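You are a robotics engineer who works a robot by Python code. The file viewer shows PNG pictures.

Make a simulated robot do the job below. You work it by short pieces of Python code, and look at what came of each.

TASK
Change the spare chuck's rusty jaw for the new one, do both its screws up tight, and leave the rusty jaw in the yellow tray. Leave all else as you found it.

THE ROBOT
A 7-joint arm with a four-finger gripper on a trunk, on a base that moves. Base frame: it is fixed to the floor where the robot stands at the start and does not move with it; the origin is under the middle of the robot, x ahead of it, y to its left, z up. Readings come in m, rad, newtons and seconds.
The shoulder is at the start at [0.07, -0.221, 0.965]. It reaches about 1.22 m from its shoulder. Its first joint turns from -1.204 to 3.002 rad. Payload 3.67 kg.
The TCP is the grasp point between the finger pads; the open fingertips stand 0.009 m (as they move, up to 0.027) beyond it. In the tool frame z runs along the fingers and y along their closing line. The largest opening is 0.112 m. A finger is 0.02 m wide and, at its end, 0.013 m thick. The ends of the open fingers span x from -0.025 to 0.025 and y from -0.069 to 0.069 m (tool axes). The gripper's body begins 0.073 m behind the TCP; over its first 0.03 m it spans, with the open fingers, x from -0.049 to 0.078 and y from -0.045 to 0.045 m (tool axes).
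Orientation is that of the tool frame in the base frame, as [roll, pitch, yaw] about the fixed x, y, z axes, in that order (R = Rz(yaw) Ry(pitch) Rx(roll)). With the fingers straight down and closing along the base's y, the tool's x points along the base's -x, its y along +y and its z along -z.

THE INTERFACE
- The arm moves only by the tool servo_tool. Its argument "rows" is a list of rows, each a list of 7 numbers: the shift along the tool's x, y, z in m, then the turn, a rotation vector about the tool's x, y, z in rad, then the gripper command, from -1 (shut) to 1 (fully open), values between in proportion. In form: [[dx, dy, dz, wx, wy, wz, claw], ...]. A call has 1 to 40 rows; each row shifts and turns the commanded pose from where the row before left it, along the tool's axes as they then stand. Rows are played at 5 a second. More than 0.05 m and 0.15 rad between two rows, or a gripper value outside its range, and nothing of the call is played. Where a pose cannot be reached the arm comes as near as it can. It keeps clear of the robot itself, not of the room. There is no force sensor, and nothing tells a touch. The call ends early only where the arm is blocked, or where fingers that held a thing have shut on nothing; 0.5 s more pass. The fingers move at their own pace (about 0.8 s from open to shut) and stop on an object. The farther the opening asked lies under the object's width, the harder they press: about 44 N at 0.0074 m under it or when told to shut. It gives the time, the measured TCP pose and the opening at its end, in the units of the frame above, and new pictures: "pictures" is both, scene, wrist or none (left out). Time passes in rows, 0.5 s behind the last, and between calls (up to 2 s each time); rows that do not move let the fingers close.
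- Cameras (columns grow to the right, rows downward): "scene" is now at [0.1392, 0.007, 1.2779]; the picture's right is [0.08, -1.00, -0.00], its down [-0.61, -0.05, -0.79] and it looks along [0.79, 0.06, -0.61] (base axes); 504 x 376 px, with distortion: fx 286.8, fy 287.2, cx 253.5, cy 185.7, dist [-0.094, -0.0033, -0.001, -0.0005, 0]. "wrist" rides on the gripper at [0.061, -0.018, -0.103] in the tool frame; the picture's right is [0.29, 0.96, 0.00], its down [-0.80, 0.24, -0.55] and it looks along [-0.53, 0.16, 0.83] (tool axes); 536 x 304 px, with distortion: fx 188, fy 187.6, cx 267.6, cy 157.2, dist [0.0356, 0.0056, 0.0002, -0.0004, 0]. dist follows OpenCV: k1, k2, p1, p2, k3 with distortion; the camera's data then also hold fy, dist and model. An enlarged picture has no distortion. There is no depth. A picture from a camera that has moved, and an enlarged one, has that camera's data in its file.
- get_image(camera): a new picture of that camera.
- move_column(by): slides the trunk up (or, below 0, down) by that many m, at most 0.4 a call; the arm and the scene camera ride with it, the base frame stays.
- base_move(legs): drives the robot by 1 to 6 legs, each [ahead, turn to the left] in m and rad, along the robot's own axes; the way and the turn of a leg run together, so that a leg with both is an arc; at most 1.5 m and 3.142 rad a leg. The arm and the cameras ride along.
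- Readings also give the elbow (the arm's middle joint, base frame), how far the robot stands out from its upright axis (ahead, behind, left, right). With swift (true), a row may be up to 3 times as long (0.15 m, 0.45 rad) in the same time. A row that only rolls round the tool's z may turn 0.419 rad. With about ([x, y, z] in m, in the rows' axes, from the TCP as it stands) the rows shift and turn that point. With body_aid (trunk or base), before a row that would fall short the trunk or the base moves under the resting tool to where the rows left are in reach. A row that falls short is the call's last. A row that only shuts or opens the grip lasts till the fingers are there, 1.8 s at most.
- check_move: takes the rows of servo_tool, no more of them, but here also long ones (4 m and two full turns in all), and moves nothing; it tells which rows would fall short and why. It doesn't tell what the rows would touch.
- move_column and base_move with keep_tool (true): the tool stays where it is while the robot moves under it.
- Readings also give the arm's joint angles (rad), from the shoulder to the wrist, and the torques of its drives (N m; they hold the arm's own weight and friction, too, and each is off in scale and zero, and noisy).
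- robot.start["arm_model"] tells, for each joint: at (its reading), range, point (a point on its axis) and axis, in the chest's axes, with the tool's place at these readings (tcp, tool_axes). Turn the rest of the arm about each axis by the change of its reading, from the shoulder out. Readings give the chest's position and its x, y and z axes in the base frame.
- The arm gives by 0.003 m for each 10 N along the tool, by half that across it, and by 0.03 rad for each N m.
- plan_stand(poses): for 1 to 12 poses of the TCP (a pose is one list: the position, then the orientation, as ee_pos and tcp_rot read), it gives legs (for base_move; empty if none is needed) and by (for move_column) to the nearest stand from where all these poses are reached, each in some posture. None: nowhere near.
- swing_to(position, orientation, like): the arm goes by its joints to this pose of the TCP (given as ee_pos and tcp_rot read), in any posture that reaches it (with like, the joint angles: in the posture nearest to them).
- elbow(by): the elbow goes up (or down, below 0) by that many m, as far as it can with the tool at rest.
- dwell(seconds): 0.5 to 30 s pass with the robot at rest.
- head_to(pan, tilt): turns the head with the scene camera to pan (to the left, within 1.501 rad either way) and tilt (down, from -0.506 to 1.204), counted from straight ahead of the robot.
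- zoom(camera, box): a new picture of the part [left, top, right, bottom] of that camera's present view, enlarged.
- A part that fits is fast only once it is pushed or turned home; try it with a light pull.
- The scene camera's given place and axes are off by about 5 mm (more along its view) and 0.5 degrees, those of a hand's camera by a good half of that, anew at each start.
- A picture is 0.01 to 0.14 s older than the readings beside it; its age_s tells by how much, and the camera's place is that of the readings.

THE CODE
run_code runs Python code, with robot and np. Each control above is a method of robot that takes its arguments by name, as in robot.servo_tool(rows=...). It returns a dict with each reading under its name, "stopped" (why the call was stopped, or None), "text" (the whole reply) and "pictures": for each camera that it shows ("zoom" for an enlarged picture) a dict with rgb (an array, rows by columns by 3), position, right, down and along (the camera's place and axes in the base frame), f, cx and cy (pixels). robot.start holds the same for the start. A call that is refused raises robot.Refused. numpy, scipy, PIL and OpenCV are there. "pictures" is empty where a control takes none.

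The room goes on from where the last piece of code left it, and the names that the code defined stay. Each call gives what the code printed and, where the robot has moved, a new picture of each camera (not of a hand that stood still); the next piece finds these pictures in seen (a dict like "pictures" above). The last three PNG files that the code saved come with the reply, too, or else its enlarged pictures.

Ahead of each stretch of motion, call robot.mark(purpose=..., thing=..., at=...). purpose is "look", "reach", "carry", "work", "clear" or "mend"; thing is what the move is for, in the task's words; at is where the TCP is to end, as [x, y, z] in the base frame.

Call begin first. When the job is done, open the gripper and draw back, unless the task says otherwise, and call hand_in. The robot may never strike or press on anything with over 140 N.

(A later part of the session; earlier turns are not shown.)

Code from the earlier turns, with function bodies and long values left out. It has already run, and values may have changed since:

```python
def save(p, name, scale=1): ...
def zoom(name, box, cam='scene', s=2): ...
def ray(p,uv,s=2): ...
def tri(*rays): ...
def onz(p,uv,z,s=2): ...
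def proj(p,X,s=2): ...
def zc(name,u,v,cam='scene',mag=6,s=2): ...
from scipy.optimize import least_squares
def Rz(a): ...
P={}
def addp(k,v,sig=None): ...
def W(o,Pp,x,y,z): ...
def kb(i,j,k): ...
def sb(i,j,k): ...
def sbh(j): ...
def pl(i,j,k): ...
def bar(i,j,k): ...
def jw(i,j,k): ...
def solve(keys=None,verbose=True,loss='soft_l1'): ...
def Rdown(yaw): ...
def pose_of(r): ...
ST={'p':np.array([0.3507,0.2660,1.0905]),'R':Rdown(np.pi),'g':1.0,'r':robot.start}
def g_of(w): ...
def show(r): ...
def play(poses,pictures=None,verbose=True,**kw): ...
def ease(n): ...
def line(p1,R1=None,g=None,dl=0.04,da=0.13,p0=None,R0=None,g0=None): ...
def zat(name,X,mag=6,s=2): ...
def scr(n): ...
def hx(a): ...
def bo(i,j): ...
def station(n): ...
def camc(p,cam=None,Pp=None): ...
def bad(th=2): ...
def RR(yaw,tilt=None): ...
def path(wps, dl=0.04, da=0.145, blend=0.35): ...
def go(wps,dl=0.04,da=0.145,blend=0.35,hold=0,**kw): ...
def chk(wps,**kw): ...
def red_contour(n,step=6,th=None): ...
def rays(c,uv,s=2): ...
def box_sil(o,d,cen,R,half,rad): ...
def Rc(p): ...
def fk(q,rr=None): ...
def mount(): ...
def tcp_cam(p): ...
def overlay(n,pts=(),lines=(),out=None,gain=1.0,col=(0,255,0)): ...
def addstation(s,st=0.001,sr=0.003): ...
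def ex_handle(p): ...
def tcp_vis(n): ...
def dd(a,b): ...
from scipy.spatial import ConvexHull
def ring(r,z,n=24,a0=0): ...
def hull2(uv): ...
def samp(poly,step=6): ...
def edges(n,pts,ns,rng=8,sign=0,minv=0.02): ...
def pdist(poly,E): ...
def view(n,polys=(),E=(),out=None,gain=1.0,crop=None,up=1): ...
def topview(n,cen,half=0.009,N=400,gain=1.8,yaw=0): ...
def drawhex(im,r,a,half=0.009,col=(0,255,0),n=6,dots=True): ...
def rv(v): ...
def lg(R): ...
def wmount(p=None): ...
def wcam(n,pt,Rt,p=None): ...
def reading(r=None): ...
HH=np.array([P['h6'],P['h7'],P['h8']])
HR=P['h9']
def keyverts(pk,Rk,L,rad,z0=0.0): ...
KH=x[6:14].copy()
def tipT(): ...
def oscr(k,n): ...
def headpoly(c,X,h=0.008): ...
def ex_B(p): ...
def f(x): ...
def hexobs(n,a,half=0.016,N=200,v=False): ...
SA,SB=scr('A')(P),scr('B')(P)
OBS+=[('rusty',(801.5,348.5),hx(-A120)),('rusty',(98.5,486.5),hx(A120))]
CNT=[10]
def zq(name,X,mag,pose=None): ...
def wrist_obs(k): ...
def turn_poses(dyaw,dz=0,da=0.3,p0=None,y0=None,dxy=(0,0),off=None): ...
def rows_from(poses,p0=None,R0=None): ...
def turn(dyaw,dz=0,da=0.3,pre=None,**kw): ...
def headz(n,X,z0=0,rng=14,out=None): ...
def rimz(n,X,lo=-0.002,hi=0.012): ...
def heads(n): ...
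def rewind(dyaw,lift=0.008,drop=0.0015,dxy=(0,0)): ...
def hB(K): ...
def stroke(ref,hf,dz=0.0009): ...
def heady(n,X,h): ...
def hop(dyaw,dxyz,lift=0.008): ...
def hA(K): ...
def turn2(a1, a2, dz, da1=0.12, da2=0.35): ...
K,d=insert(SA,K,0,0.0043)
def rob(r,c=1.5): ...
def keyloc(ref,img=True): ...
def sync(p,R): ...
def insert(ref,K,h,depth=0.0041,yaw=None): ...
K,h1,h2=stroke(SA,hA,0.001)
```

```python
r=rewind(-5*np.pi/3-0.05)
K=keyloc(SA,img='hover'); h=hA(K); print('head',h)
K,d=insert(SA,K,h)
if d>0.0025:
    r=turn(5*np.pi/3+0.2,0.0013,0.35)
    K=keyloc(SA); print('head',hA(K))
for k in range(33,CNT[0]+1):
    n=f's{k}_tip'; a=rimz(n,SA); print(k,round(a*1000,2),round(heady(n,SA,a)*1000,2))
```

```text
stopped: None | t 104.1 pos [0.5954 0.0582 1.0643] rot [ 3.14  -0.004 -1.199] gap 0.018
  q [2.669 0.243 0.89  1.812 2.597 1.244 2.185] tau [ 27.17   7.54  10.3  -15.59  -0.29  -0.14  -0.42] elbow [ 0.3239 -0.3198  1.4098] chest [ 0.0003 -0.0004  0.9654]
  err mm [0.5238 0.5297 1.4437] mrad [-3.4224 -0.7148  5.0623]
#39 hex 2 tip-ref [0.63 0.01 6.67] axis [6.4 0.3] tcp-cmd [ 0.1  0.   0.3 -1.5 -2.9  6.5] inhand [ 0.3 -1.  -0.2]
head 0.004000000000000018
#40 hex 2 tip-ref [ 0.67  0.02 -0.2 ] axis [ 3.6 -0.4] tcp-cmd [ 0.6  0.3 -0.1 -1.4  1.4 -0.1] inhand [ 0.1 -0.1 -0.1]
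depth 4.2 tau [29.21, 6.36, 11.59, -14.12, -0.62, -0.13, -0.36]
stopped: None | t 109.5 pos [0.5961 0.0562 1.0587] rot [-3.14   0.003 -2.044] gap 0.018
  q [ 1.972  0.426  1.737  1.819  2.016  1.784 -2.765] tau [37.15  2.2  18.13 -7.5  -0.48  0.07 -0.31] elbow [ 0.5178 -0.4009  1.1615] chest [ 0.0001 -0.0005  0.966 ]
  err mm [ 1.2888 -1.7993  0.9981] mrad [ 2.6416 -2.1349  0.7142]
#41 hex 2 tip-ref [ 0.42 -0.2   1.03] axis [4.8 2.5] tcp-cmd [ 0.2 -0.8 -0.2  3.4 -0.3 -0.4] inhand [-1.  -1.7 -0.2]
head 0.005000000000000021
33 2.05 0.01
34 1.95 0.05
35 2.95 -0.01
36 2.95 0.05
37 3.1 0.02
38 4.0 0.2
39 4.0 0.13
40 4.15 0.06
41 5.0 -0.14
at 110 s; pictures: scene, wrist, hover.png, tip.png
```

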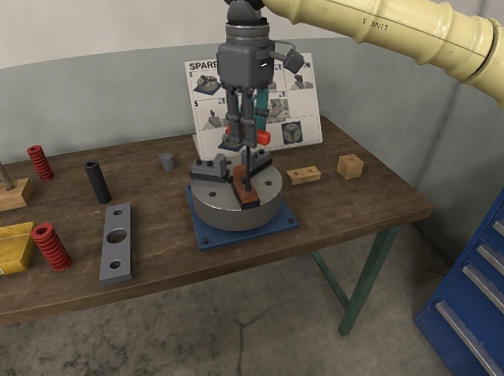

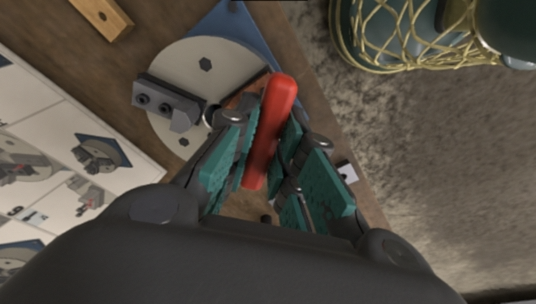

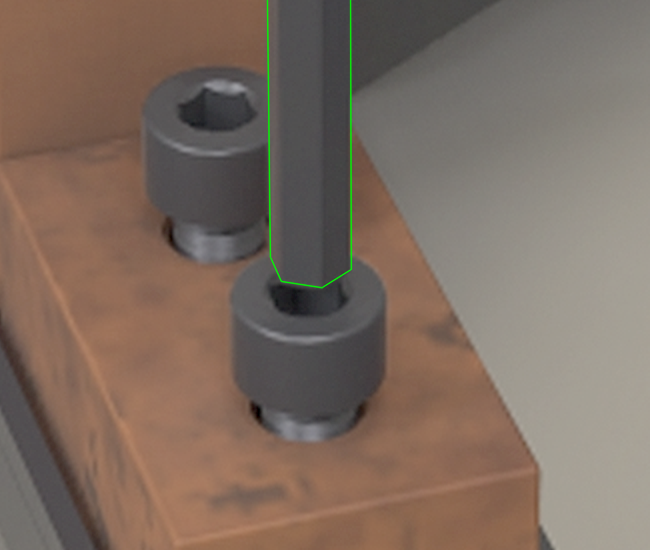

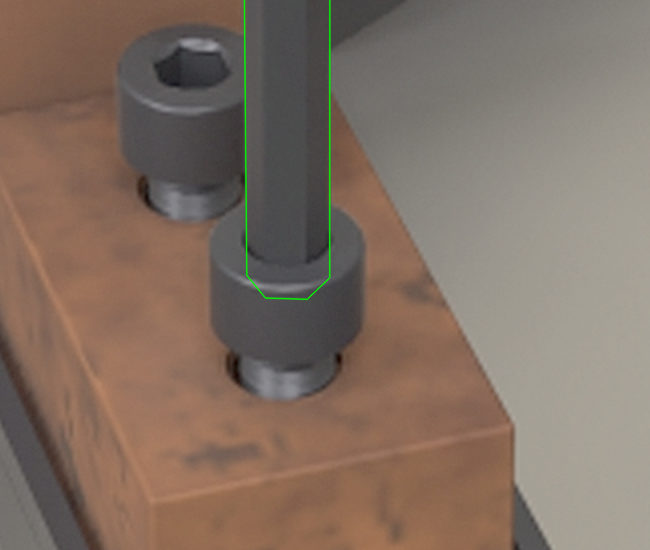

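```python
sync(K['p'],K['R'])
KB=np.array([P['kb_x'],P['kb_y'],P['zt']+P['kb_h']])
robot.mark(purpose='carry',thing='hex key back to its block',at=[float(KB[0]),float(KB[1]),0.939])
r=go([(ST['p']+[0,0,0.035],None,None,np.zeros(3))],dl=0.012,pictures='wrist')
zq('s42_scr',(SA+SB)/2,12); n='s42_scr'; a,b=heads(n); print(a,b,heady(n,SA,a/1000)*1000,heady(n,SB,b/1000)*1000); view(n,gain=1.5);
```

```text
stopped: None | t 110.5 pos [0.5956 0.0572 1.0954] rot [-3.14   0.003 -2.046] gap 0.018
  q [ 2.009  0.412  1.756  1.77   2.049  1.82  -2.779] tau [36.43  1.92 17.5  -8.   -0.44 -0.01 -0.32] elbow [ 0.5137 -0.3978  1.1796] chest [-0.     -0.0006  0.966 ]
  err mm [ 0.5854 -0.0056  2.8744] mrad [ 1.9401 -2.7879 -0.8419]
5.2 5.3 -0.29929228412018893 0.02369513960531522
at 110 s; pictures: scene, wrist, s42_scr.png
```

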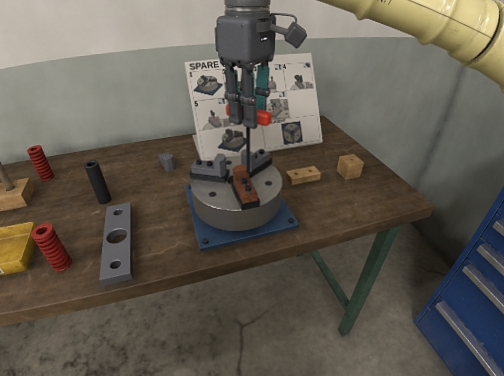

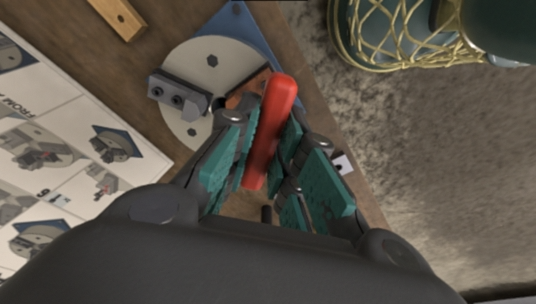

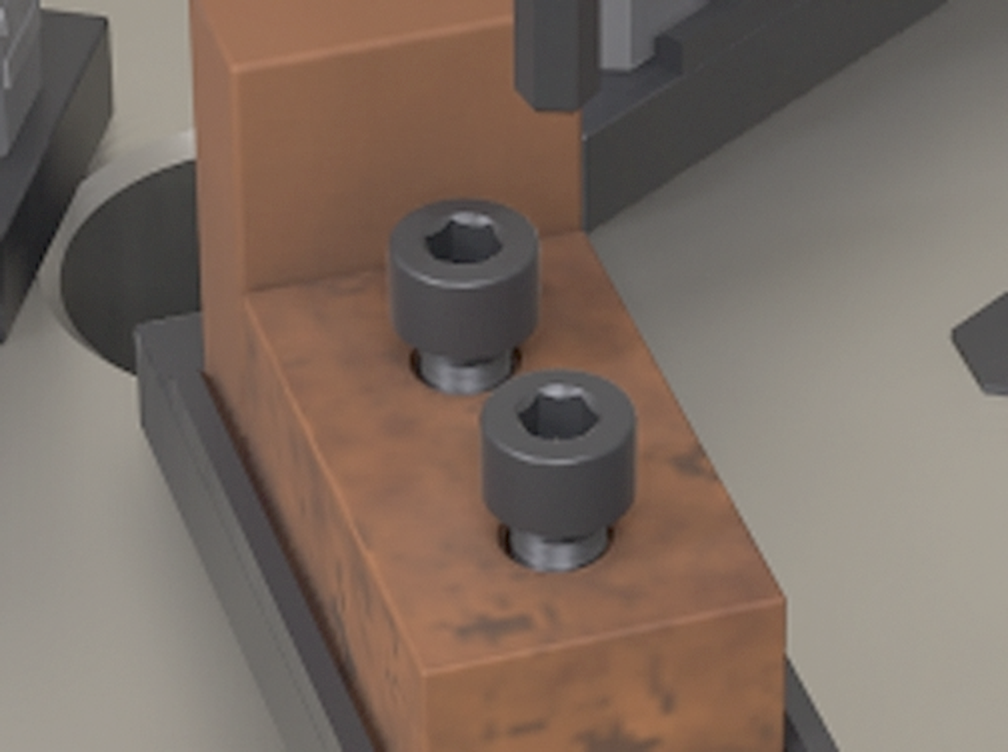

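```python
sync(*reading())
YK=-1.164+np.pi
tgt=KB+[0,0,0.007]-Rdown(YK)@tipT()
wps=[([0.80,-0.175,1.085],YK+0.3,None,np.zeros(3)),(tgt+[0,0,0.04],YK,None),(tgt,None,None)]
chk(wps)
r=go(wps,dl=0.035,blend=0.5,pictures='wrist')
K=keyloc(KB)
zq('w43_kb',KB,4); overlay('w43_kb',[kb(i,j,1)(P) for i in(1,-1) for j in (1,-1)]+[KB])
```

```text
19 every row is in reach
stopped: None | t 115.3 pos [ 0.8522 -0.2131  0.9862] rot [-3.139 -0.001  1.973] gap 0.018
  q [ 2.073  0.618  1.236  1.377  1.972  1.627 -1.274] tau [42.8  -5.68 18.7  -7.26 -0.38 -0.01 -0.35] elbow [ 0.4641 -0.4941  1.1691] chest [ 0.0003 -0.0008  0.9661]
  err mm [ 0.104  -0.8531 -2.766 ] mrad [-0.1011  2.777  -4.5914]
#42 hex 0 tip-ref [-1.19 -0.13  3.8 ] axis [-8.1 -3.6] tcp-cmd [-0.7  0.1 -3.2 -1.1  3.7 -4.6] inhand [ 0.4 -0.7  0.1]
at 115 s; pictures: scene, wrist, tip.png, w43_kb.png
```

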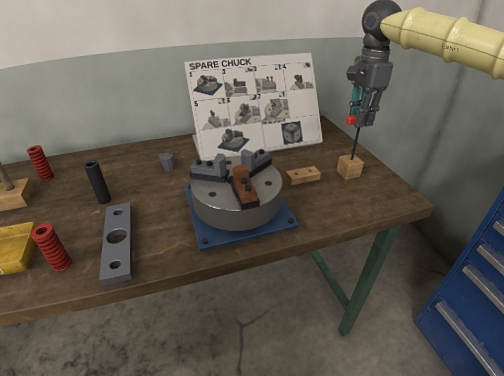

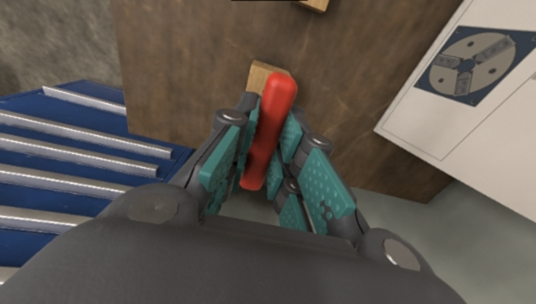

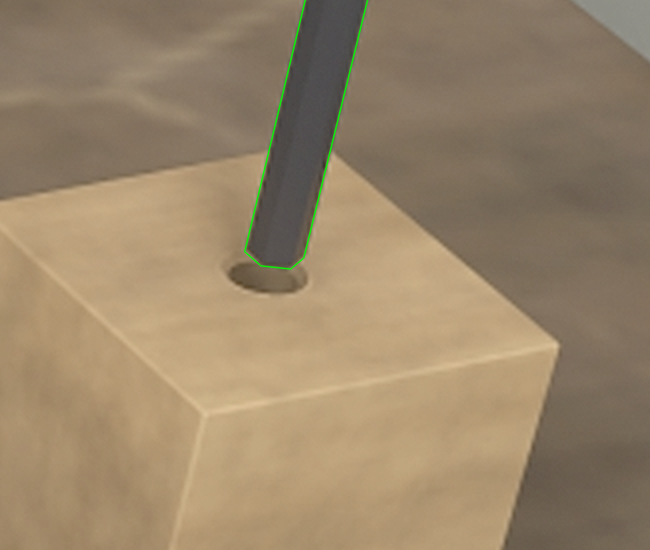

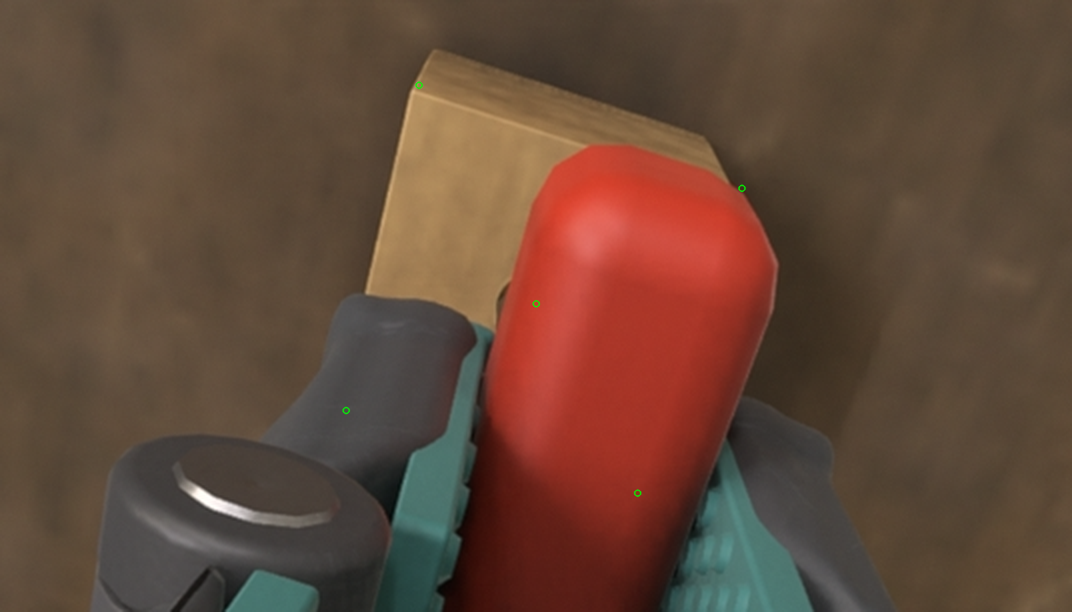

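```python
_wo=wrist_obs; XOB=[]
def wrist_obs(k):
    o=_wo(k)+list(XOB); XOB.clear(); return o
XOB+=[('w43_kb',np.array([414,91.]),kb(-1,1,1)(P)),('w43_kb',np.array([435,49.5]),kb(-1,1,0)(P)),('w43_kb',np.array([705,137.]),kb(1,1,0)(P))]
K=keyloc(KB,img=False)
sync(K['p'],K['R']); T=ST['R'].T@(K['tip']-ST['p'])
R=Rdown(YK)@rv(KH[3:6]*[1,1,0]).T
L=[(KB+[0,0,z]-R@T,R,-1) for z in (0.002,0.001,-0.002,-0.006)]
r=play(L,pictures='wrist'); sync(ST['p'],ST['R'])
K=keyloc(KB)
```

```text
#43 hex 3 tip-ref [-1.97  0.11  4.13] axis [-8.3 -3.1] tcp-cmd [-1.4  0.2 -2.9 -1.5  4.2 -4.4] inhand [-0.2  0.1  0.1]
stopped: None | t 116.4 pos [ 0.8537 -0.2132  0.9767] rot [3.137 0.002 1.983] gap 0.018
  q [ 2.058  0.625  1.248  1.386  1.955  1.618 -1.278] tau [43.76 -4.75 18.82 -6.71 -0.38 -0.2  -0.29] elbow [ 0.4668 -0.496   1.1623] chest [ 0.0006 -0.0005  0.9646]
  err mm [ 2.202  -0.6297  0.7185] mrad [-1.7342 -0.7494  5.4076]
#44 hex 0 tip-ref [ 1.4  -0.57 -5.43] axis [ 0.2 -3.2] tcp-cmd [ 1.4 -0.1  0.6 -2.3 -0.4  5. ] inhand [ 0.6 -0.7  0. ]
at 116 s; pictures: scene, wrist, tip.png
```

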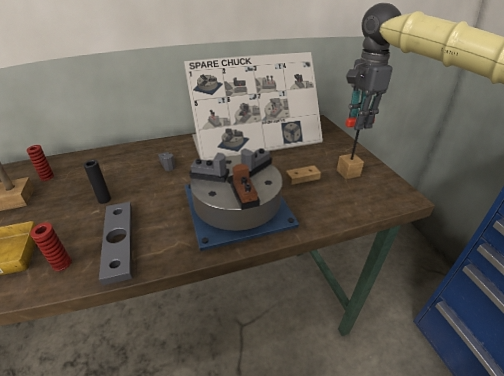

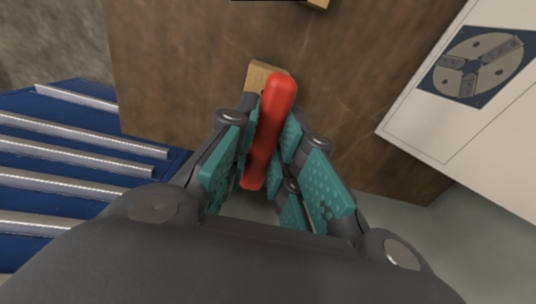

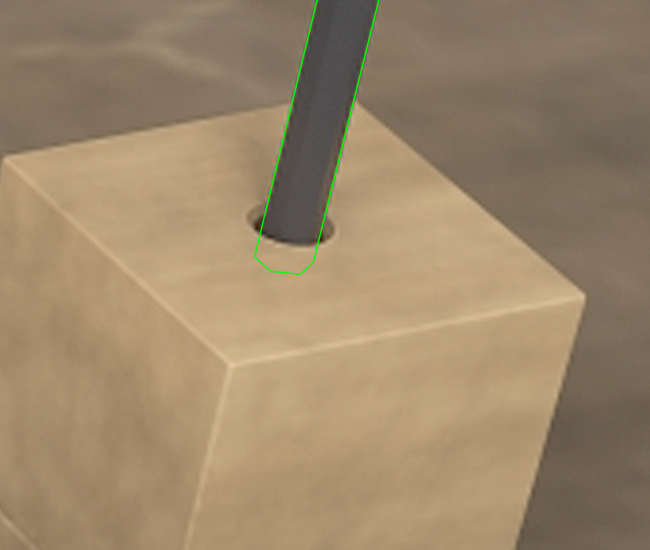

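```python
r=go([(ST['p']+[-0.0008,0.0002,-0.0372],None,None)],dl=0.01,pictures='wrist')
print(reading()[0])
robot.mark(purpose='clear',thing='hex key',at=[float(KB[0]),float(KB[1]),1.0])
r=go([(ST['p'],None,g_of(0.036))],pictures='wrist'); sync(*reading())
JA=P['j_a']; U=Rz(JA)[:,0]; Vv=Rz(JA)[:,1]
gA=SA-0.015*U; gA[2]=0.946
r=go([(ST['p']+[0,0,0.05],None,None,np.zeros(3))],dl=0.025,verbose=False)
robot.mark(purpose='reach',thing='outer screw of the rusty jaw',at=list(map(float,gA)))
wps=[(ST['p']+[-0.03,0.02,0.03],YK-0.15,None),(gA+[0,0,0.075],JA,g_of(0.032)),(gA+[0,0,0.022],None,None)]
r=go(wps,blend=0.5,pictures='wrist')
zq('s44_key',KB+[0,0,0.04],6); view('s44_key')
zq('w44_scr',SA+[0,0,0.005],3); view('w44_scr')
zq('s44_scr',SA+[0,0,0.015],6); view('s44_scr');
```

```text
stopped: None | t 117.9 pos [ 0.8522 -0.2123  0.9392] rot [3.137 0.004 1.983] gap 0.018
  q [ 2.03   0.637  1.23   1.424  1.932  1.571 -1.258] tau [43.24 -5.24 19.09 -6.26 -0.06 -0.32 -0.31] elbow [ 0.4692 -0.5014  1.1484] chest [ 0.0005 -0.0005  0.9646]
  err mm [1.502  0.0703 0.4185] mrad [-3.5689 -1.5457  5.4076]
[ 0.8515 -0.2115  0.9394]
stopped: None | t 118.5 pos [ 0.8524 -0.2126  0.9388] rot [3.137 0.004 1.983] gap 0.036
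  q [ 2.03   0.637  1.23   1.424  1.932  1.571 -1.26 ] tau [42.26 -4.55 19.14 -6.84 -0.24 -0.03 -0.36] elbow [ 0.4692 -0.5014  1.1484] chest [ 0.0004 -0.0005  0.9646]
  err mm [ 1.702  -0.2297  0.0185] mrad [-3.5689 -1.5457  5.4076]
stopped: None | t 122.8 pos [0.5808 0.0506 0.9705] rot [-3.137  0.005  0.404] gap 0.0329
  q [2.381 0.387 1.126 1.95  2.258 1.271 0.876] tau [ 31.55   2.98  15.1  -10.96  -0.35  -0.19  -0.34] elbow [ 0.4206 -0.3902  1.3119] chest [ 0.0003 -0.0004  0.9651]
  err mm [-0.6538 -1.112   2.5   ] mrad [ 2.2494  6.4057 -2.5221]
at 123 s; pictures: scene, wrist, s44_key.png, w44_scr.png, s44_scr.png
```

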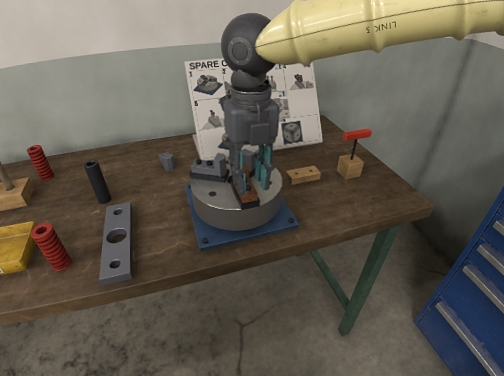

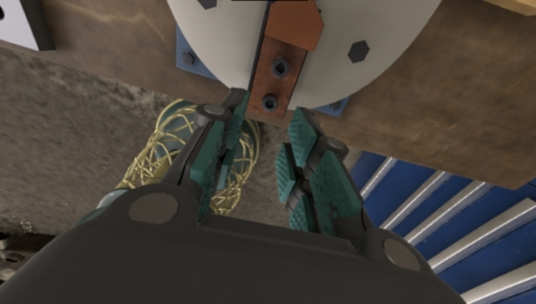

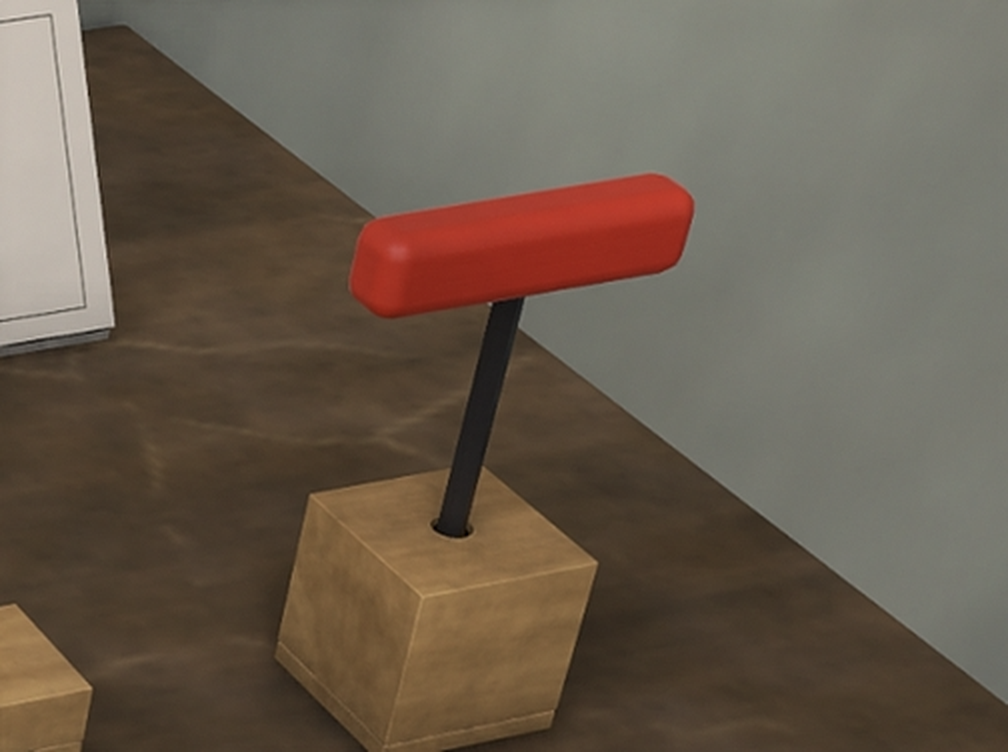

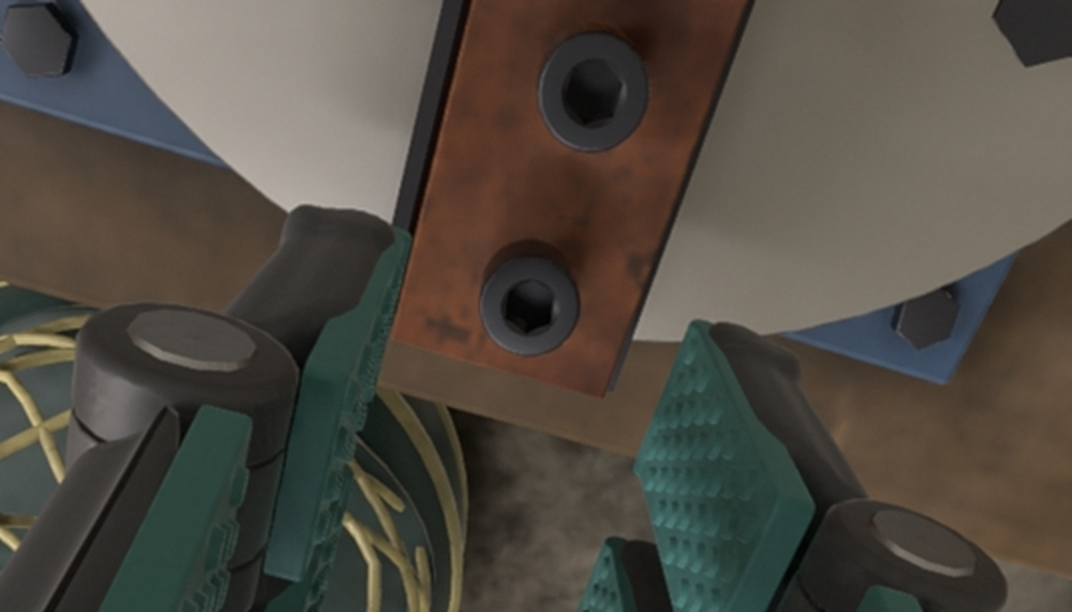

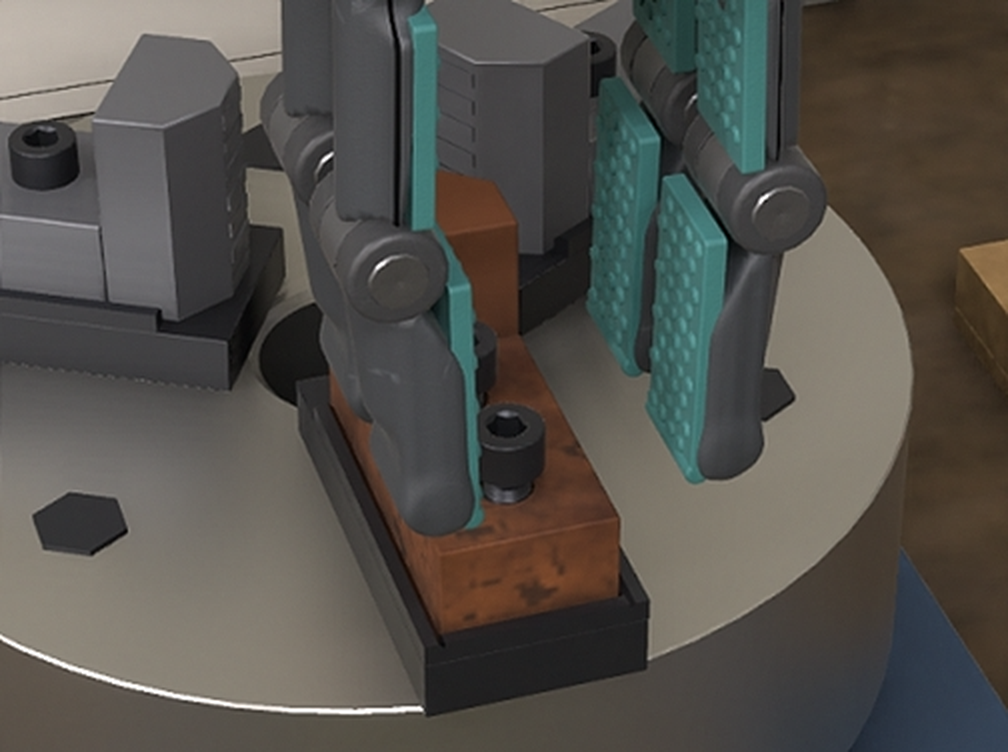

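```python
def hloc(extra=(),auto=True,fn=None):
    CNT[0]+=1;k=CNT[0]; pt,Rt=reading(); ob=(_wo(k) if auto else [])+list(extra)
    def f(x):
        p=pt+x[:3];R=rv(x[3:6])@Rt
        return np.concatenate([x[:3]/0.0007,x[3:6]/0.0013]+[(proj(wcam(o[0],p,R),o[2])-o[1])/(o[3] if len(o)>3 else 1.5) for o in ob]+([fn(p,R)] if fn else []))
    s=least_squares(f,np.zeros(6),x_scale=1e-3); x=s.x; p=pt+x[:3];R=rv(x[3:6])@Rt
    print(f'#{k} n {len(ob)} tcp',p,'vs reading',np.round(x*1000,1),'vs cmd',dd((p,R),(ST['p'],ST['R'])),'maxres',np.round(np.abs(s.fun[6:]).max(),1) if len(s.fun)>6 else None)
    return p,R
p,R=hloc([('w44_scr',(530,305),SA+[0,-0.0003,0.005],3),('w44_scr',(593.5,91),SB+[0,0,0.005],3),('w44_scr',(604,397),jw(0,-1,0)(P),3),('w44_scr',(36,39),bo(-1,1)(P),2),('w44_scr',(927,319),bo(-1,-1)(P),2)])
for a,b in [((587,309),(692,321)),((628,375),(635,469)),((646,408),(608,539))]:
    X,e=tri(ray(camc('s44_scr'),a),ray(wcam('w44_scr',p,R),b)); print(R.T@(X-p)*1000,e)
print(R.T@(SA+[0,0,0.005]-p)*1000); sync(p,R)
```

```text
#45 n 6 tcp [0.581  0.0509 0.9709] vs reading [ 0.6 -0.1  0.7 -0.  -0.7  1. ] vs cmd [-0.4 -0.8  2.9  2.3  4.1 -1.3] maxres 1.3
[24.1043 16.7172 26.7867] [0.08, 0.08]
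[ 4.3801 17.0216 26.9691] [0.07, 0.07]
[-5.7125 16.7604 26.4335] [0.11, 0.11]
[15.8386 -0.4468 41.5727]
at 123 s; pictures: 499_zoom.png
```

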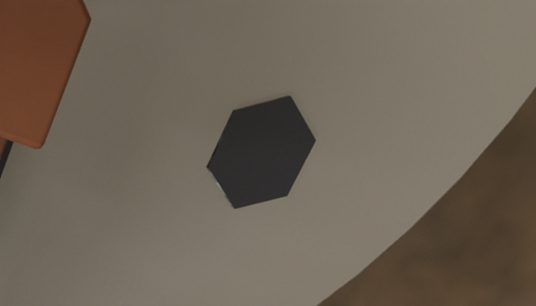

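```python
gA=SA-0.0145*U+[0,-0.0002,0]; gA[2]=0.946
r=go([(gA,JA,g_of(0.022),np.zeros(3))],dl=0.009,pictures='wrist')
p,R=hloc(); sync(p,R); print(R.T@(SA+[0,0,0.005]-p)*1000)
e=gA-p
r=go([(gA if np.linalg.norm(e)>0.0007 else p,None,g_of(0.016))],verbose=False)
r=go([(ST['p'],None,g_of(0.006))],hold=1,pictures='wrist')
p,R=hloc(); sync(p,R); GA=(p,R)
zq('w46_scr',SA+[0,0,0.005],4); view('w46_scr',gain=1.4)
zq('s46_scr',SA+[0,0,0.015],6); view('s46_scr');
```

```text
stopped: None | t 124.0 pos [0.5824 0.0524 0.9456] rot [-3.137 -0.002  0.403] gap 0.0215
  q [2.361 0.38  1.105 1.97  2.227 1.229 0.894] tau [ 31.63   2.66  14.81 -11.32  -0.38  -0.2   -0.31] elbow [ 0.4293 -0.385   1.3051] chest [ 0.0004 -0.0001  0.9651]
  err mm [ 0.4869  0.6903 -0.4   ] mrad [ 5.0091 -0.0298 -3.506 ]
#46 n 1 tcp [0.5827 0.0523 0.9456] vs reading [ 0.4  0.2  0.   0.  -0.1  0.1] vs cmd [ 0.8  0.6 -0.4  5.2 -1.2 -2.5] maxres 0.1
[13.5891  0.0526 16.4024]
stopped: None | t 125.8 pos [0.5824 0.051  0.946 ] rot [ 3.137 -0.001  0.403] gap 0.0129
  q [2.363 0.377 1.103 1.969 2.227 1.234 0.894] tau [ 32.08   3.71  15.16 -11.29  -0.41  -0.05  -0.33] elbow [ 0.4303 -0.3822  1.3061] chest [ 0.0004 -0.0002  0.9651]
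  err mm [ 0.4869 -0.7097  0.    ] mrad [-9.0621 -1.4871 -0.9946]
#47 n 1 tcp [0.5822 0.052  0.9462] vs reading [-0.2  0.1 -0.1  0.   0.1  0. ] vs cmd [ 0.3  0.2  0.2 -8.7 -1.  -0.9] maxres 0.0
at 126 s; pictures: scene, wrist, w46_scr.png, s46_scr.png
```

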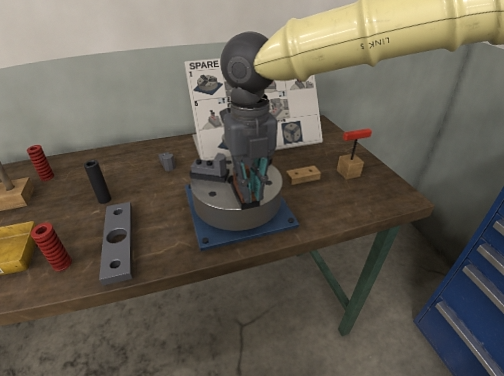

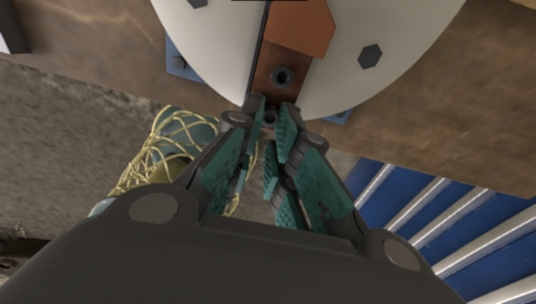

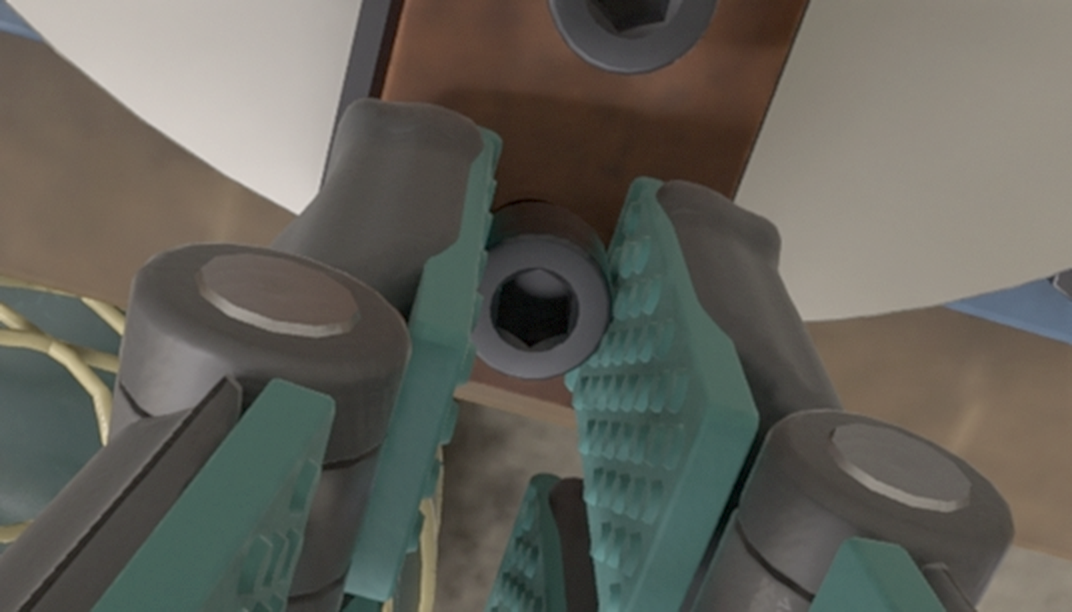

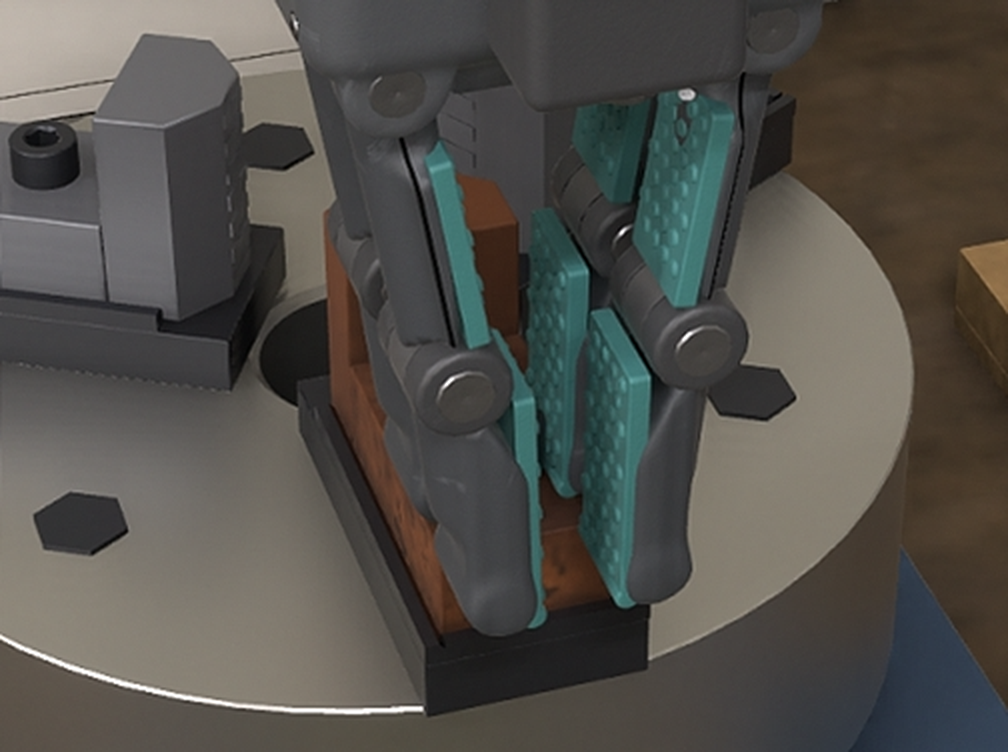

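```python
H1,H2=sbh(-1)(P),sbh(1)(P); print(H1,H2)
robot.mark(purpose='carry',thing='outer screw to the screw block',at=list(map(float,H1-0.0145*U+[0,0,0.033])))
r=go([(ST['p']+[0,0,0.05],None,None)],dl=0.01,pictures='wrist')
p,R=hloc(); sync(p,R); X=p+R@[0.014,0,0.03]
zq('w48_scr',X,7); view('w48_scr',gain=1.4)
zq('s48_scr',X,9); view('s48_scr',gain=1.3);
```

```text
[ 0.8232 -0.0963  0.8221] [ 0.8059 -0.0561  0.8221]
stopped: None | t 127.5 pos [0.5823 0.0518 0.9956] rot [ 3.137 -0.001  0.403] gap 0.0129
  q [2.403 0.387 1.14  1.922 2.283 1.309 0.86 ] tau [ 31.61   2.16  15.11 -11.83  -0.37  -0.04  -0.36] elbow [ 0.4151 -0.3889  1.3193] chest [ 0.0004 -0.0003  0.9651]
  err mm [ 0.0906 -0.153  -0.5913] mrad [-0.3553 -0.5261 -0.0544]
#48 n 1 tcp [0.5828 0.0513 0.9958] vs reading [ 0.3  0.   0.   0.  -0.1  0. ] vs cmd [ 0.6 -0.7 -0.4 -0.5  0.3  0.4] maxres 0.1
at 128 s; pictures: scene, wrist, w48_scr.png, s48_scr.png
```

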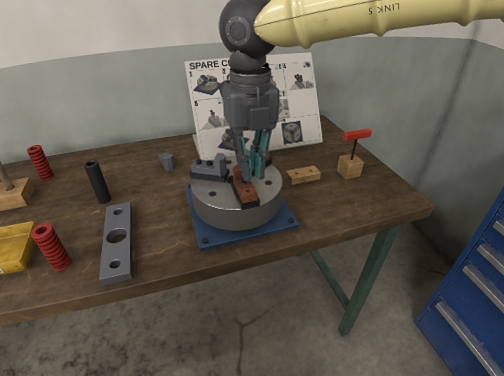

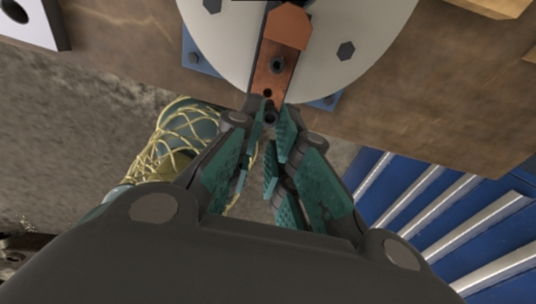

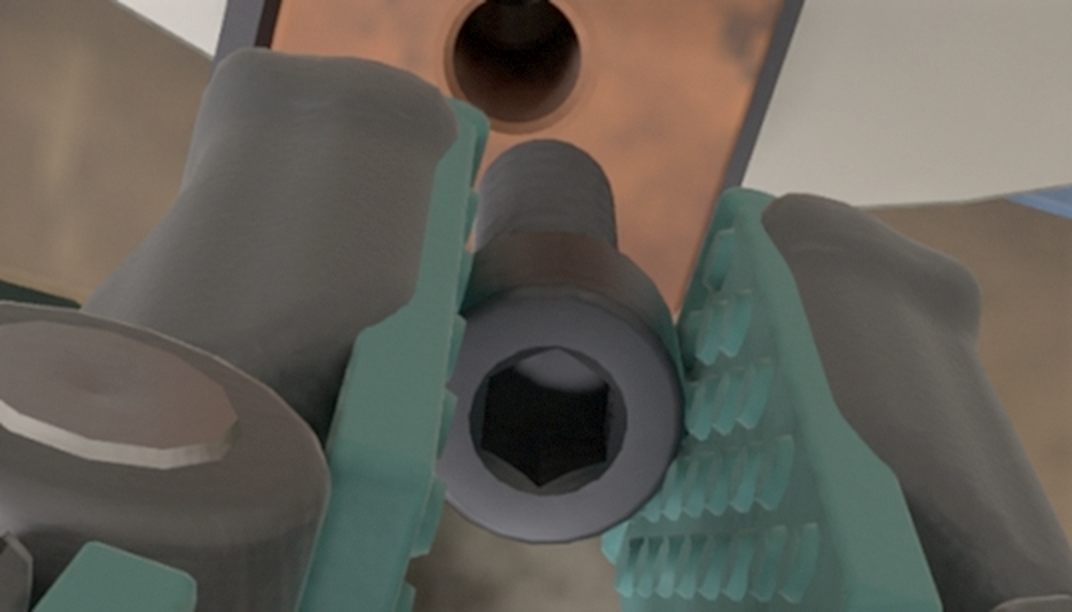

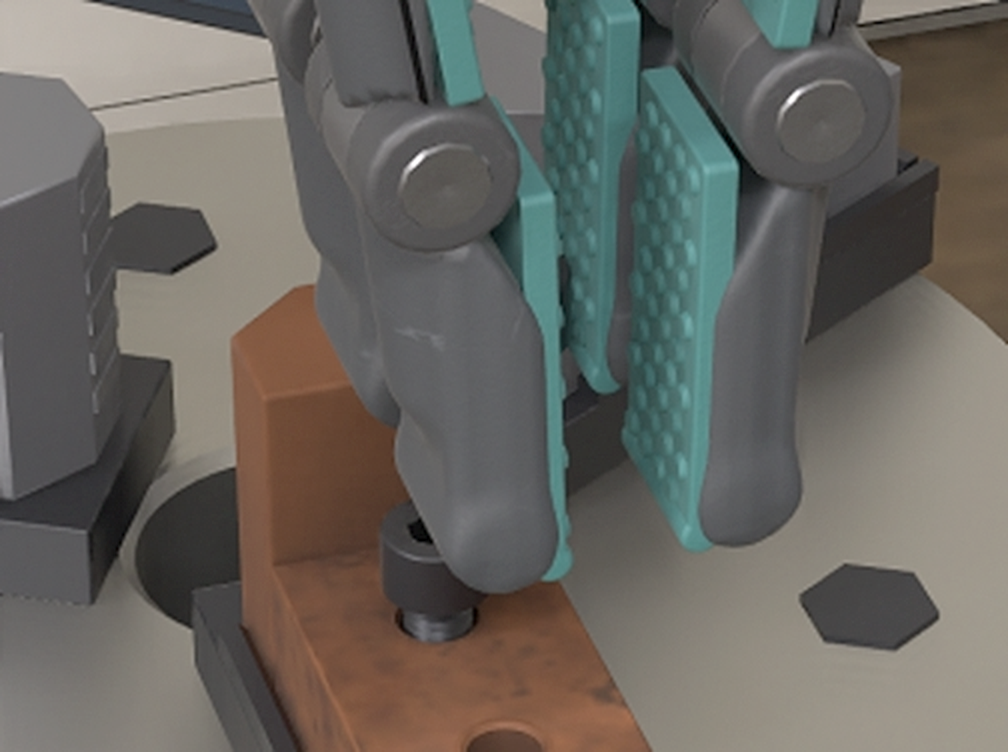

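```python
I3=np.eye(3); O3=np.zeros(3)
def screwfit(n,x0=(0.0145,0,0.017,0,0),L=0.025,out='scr',rs=0.004):
    c=wcam(n,O3,I3); x=np.array(x0,float)
    def polys(x):
        R=rv([x[3],x[4],0]); T=lambda V:proj(c,V@R.T+x[:3])
        return T(ring(0.00385,0,48)),hull2(T(np.r_[ring(0.0065,0.0004,48),ring(0.0062,0,48),ring(0.0065,0.0077,48)])),hull2(T(np.r_[ring(rs,0.008,48),ring(rs,L-0.0006,48),ring(rs-0.0006,L,48)]))
    for rng in (25,10,5):
        a,b,d=polys(x); R=rv([x[3],x[4],0])
        Ea=edges(n,*samp(a,8),rng,sign=1,minv=0.03)
        pts,ns=samp(b,8); m=(ns[:,1]>0.75); Eb=edges(n,pts[m],ns[m],rng,minv=0.02)
        pts,ns=samp(d,5); m=(pdist(b,pts)>15)&(ns[:,0]>-0.75); Ed=edges(n,pts[m],ns[m],rng,minv=0.03)
        def f(x):
            return np.concatenate([rob(pdist(q,E),2) for q,E in zip(polys(x),(Ea,Eb,Ed)) if len(E)]+[[(x[2]-x0[2])/0.0001]])
        s=least_squares(f,x,x_scale=1e-3); x=s.x
    tip=x[:3]+rv([x[3],x[4],0])[:,2]*L
    print('head',x[:3]*1000,'tilt',x[3:]*1000,'tip',tip*1000,'rms',np.sqrt(np.mean(s.fun**2)).round(2))
    if out: view(n,polys(x),out=out,gain=1.5)
    return x,tip
print('hole axis in tool at grasp',GA[1].T@(SA+[0,0,0.005]-GA[0])*1000,GA[1].T@(SA+[0,0,-0.028]-GA[0])*1000)
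for L in (0.038,0.035,0.033): xs,tip=screwfit('w48_scr',L=L)
# the new jaw
for k,v in dict(n_x=.95,n_y=.33,n_a=.406+np.pi,n_h=.02,n_l1=.07,n_l2=.08,n_w2=.006).items(): addp(k,v,0.5)
def nj(u,v,k): return lambda p: W('n',p,[0,p['j_l'],p['n_l1'],p['n_l2'],p['sA_u']][u],v*(p['n_w2'] if u==3 else p['j_w']),p['zt']+[0,p['n_h'],p['n_h']+p['j_t']][k])
OBS+=[('newjaw',(345,291),nj(0,-1,1)),('newjaw',(487,253),nj(0,1,1)),('newjaw',(392,317),nj(1,-1,2)),('newjaw',(541,274),nj(1,1,2)),('newjaw',(407,341),nj(2,-1,2)),('newjaw',(559,300),nj(2,1,2)),('newjaw',(469,348),nj(3,-1,2)),('newjaw',(526,333),nj(3,1,2)),('newjaw',(446,517),nj(2,-1,0)),('newjaw',(503,522),nj(3,-1,0)),('newjaw',(559,507),nj(3,1,0)),
('w7_newjaw',(174,167),nj(0,1,1)),('w7_newjaw',(280,376),nj(0,-1,1)),('w7_newjaw',(439,259),nj(1,1,2)),('w7_newjaw',(540,470),nj(1,-1,2)),('w7_newjaw',(541,267),nj(2,1,2)),('w7_newjaw',(637,479),nj(2,-1,2)),('w7_newjaw',(631,340),nj(3,1,2)),('w7_newjaw',(666,421),nj(3,-1,2)),('w7_newjaw',(769,178),nj(2,1,0)),('w7_newjaw',(849,249),nj(3,1,0)),('w7_newjaw',(876,321),nj(3,-1,0)),('w7_newjaw',(847,377),nj(2,-1,0)),('w7_newjaw',(322,283),nj(4,0,1))]
S=solve([k for k in P if k.startswith('n_')]); bad(3)
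```

```text
hole axis in tool at grasp [14.1993 -0.1953 16.9613] [14.1776 -0.3293 49.961 ]
head [13.5556  0.2043 17.2659] tilt [-6.7141 -3.8663] tip [13.4087  0.4594 55.2648] rms 1.26
head [13.5525  0.2031 17.2925] tilt [-10.2591 -12.6548] tip [13.1096  0.5622 52.2879] rms 1.24
head [13.566   0.2003 17.2298] tilt [-3.8577  3.5878] tip [13.6844  0.3276 50.2294] rms 1.13
rms 0.8785193975488833
n_x 880.59±0.12; n_y 351.89±0.17; n_a 3739.24±1.73; n_h 18.33±0.13; n_l1 69.45±0.17; n_l2 77.42±0.16; n_w2 5.88±0.10
w7_tip (464, 182) [0.5211 3.1076]
newjaw (487, 253) [1.5729 4.4567]
newjaw (392, 317) [ 1.7786 -4.409 ]
newjaw (407, 341) [4.7508 2.3224]
newjaw (559, 300) [3.9717 4.7826]
newjaw (446, 517) [3.6613 0.3533]
newjaw (503, 522) [3.5693 1.3442]
w7_newjaw (439, 259) [-3.0963  0.2512]
w7_newjaw (540, 470) [-4.4467  2.8918]
w7_newjaw (631, 340) [0.4263 3.4649]
w7_newjaw (847, 377) [-3.2979  0.12  ]
w7_newjaw (322, 283) [3.1287 0.751 ]
at 128 s; pictures: scr.png
```

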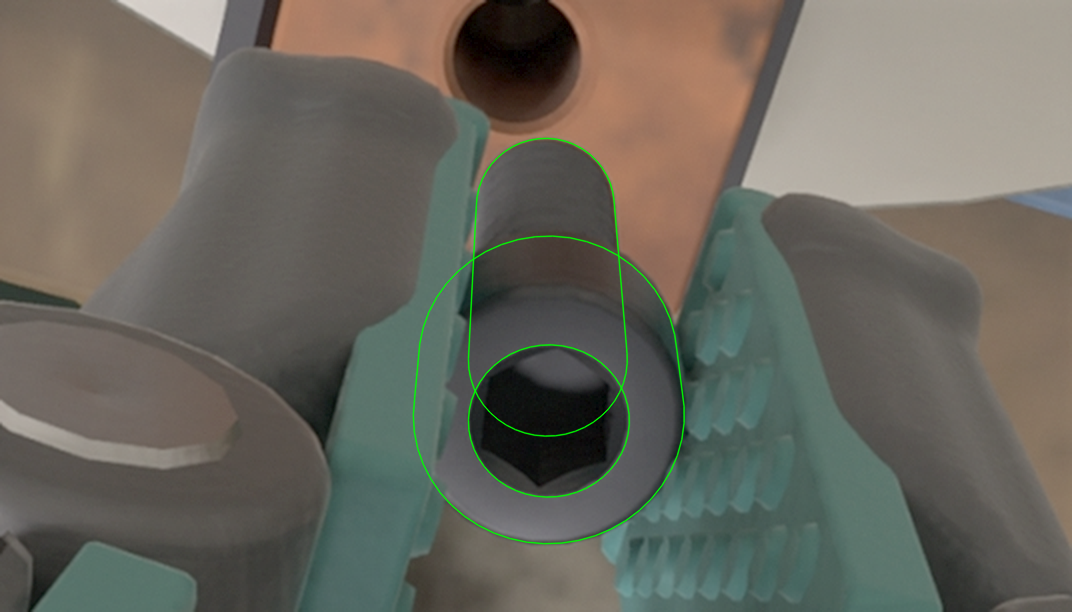

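```python
TS=tip.copy(); XS=xs.copy()
tgt=H1+[0,0,0.007]-Rdown(JA)@TS
wps=[(ST['p']+[0.02,-0.03,0.008],JA,None,np.zeros(3)),(np.r_[tgt[:2],0.97],None,None),(tgt,None,None)]
r=go(wps,dl=0.035,blend=0.6,pictures='wrist')
zq('w49_blk',H1+0.015*Vv,3); overlay('w49_blk',[sb(i,j,1)(P) for i in(1,-1) for j in (1,-1)]+[H1,H2])
zq('s49_blk',H1+[0,0,0.01],10); view('s49_blk',gain=1.3)
zq('w49_scr',H1+[0,0,0.015],7); view('w49_scr',gain=1.3);
```

```text
stopped: None | t 130.6 pos [ 0.8093 -0.0997  0.8781] rot [-3.139 -0.002  0.403] gap 0.0129
  q [2.145 0.483 0.979 1.566 2.094 1.306 0.456] tau [41.51 -2.77 17.64 -9.65 -0.25 -0.12 -0.4 ] elbow [ 0.4786 -0.4367  1.2058] chest [ 0.0004 -0.0004  0.9651]
  err mm [-1.1984  1.72   -1.2166] mrad [ 3.1708 -0.8174 -3.5081]
at 131 s; pictures: scene, wrist, w49_blk.png, s49_blk.png, w49_scr.png
```

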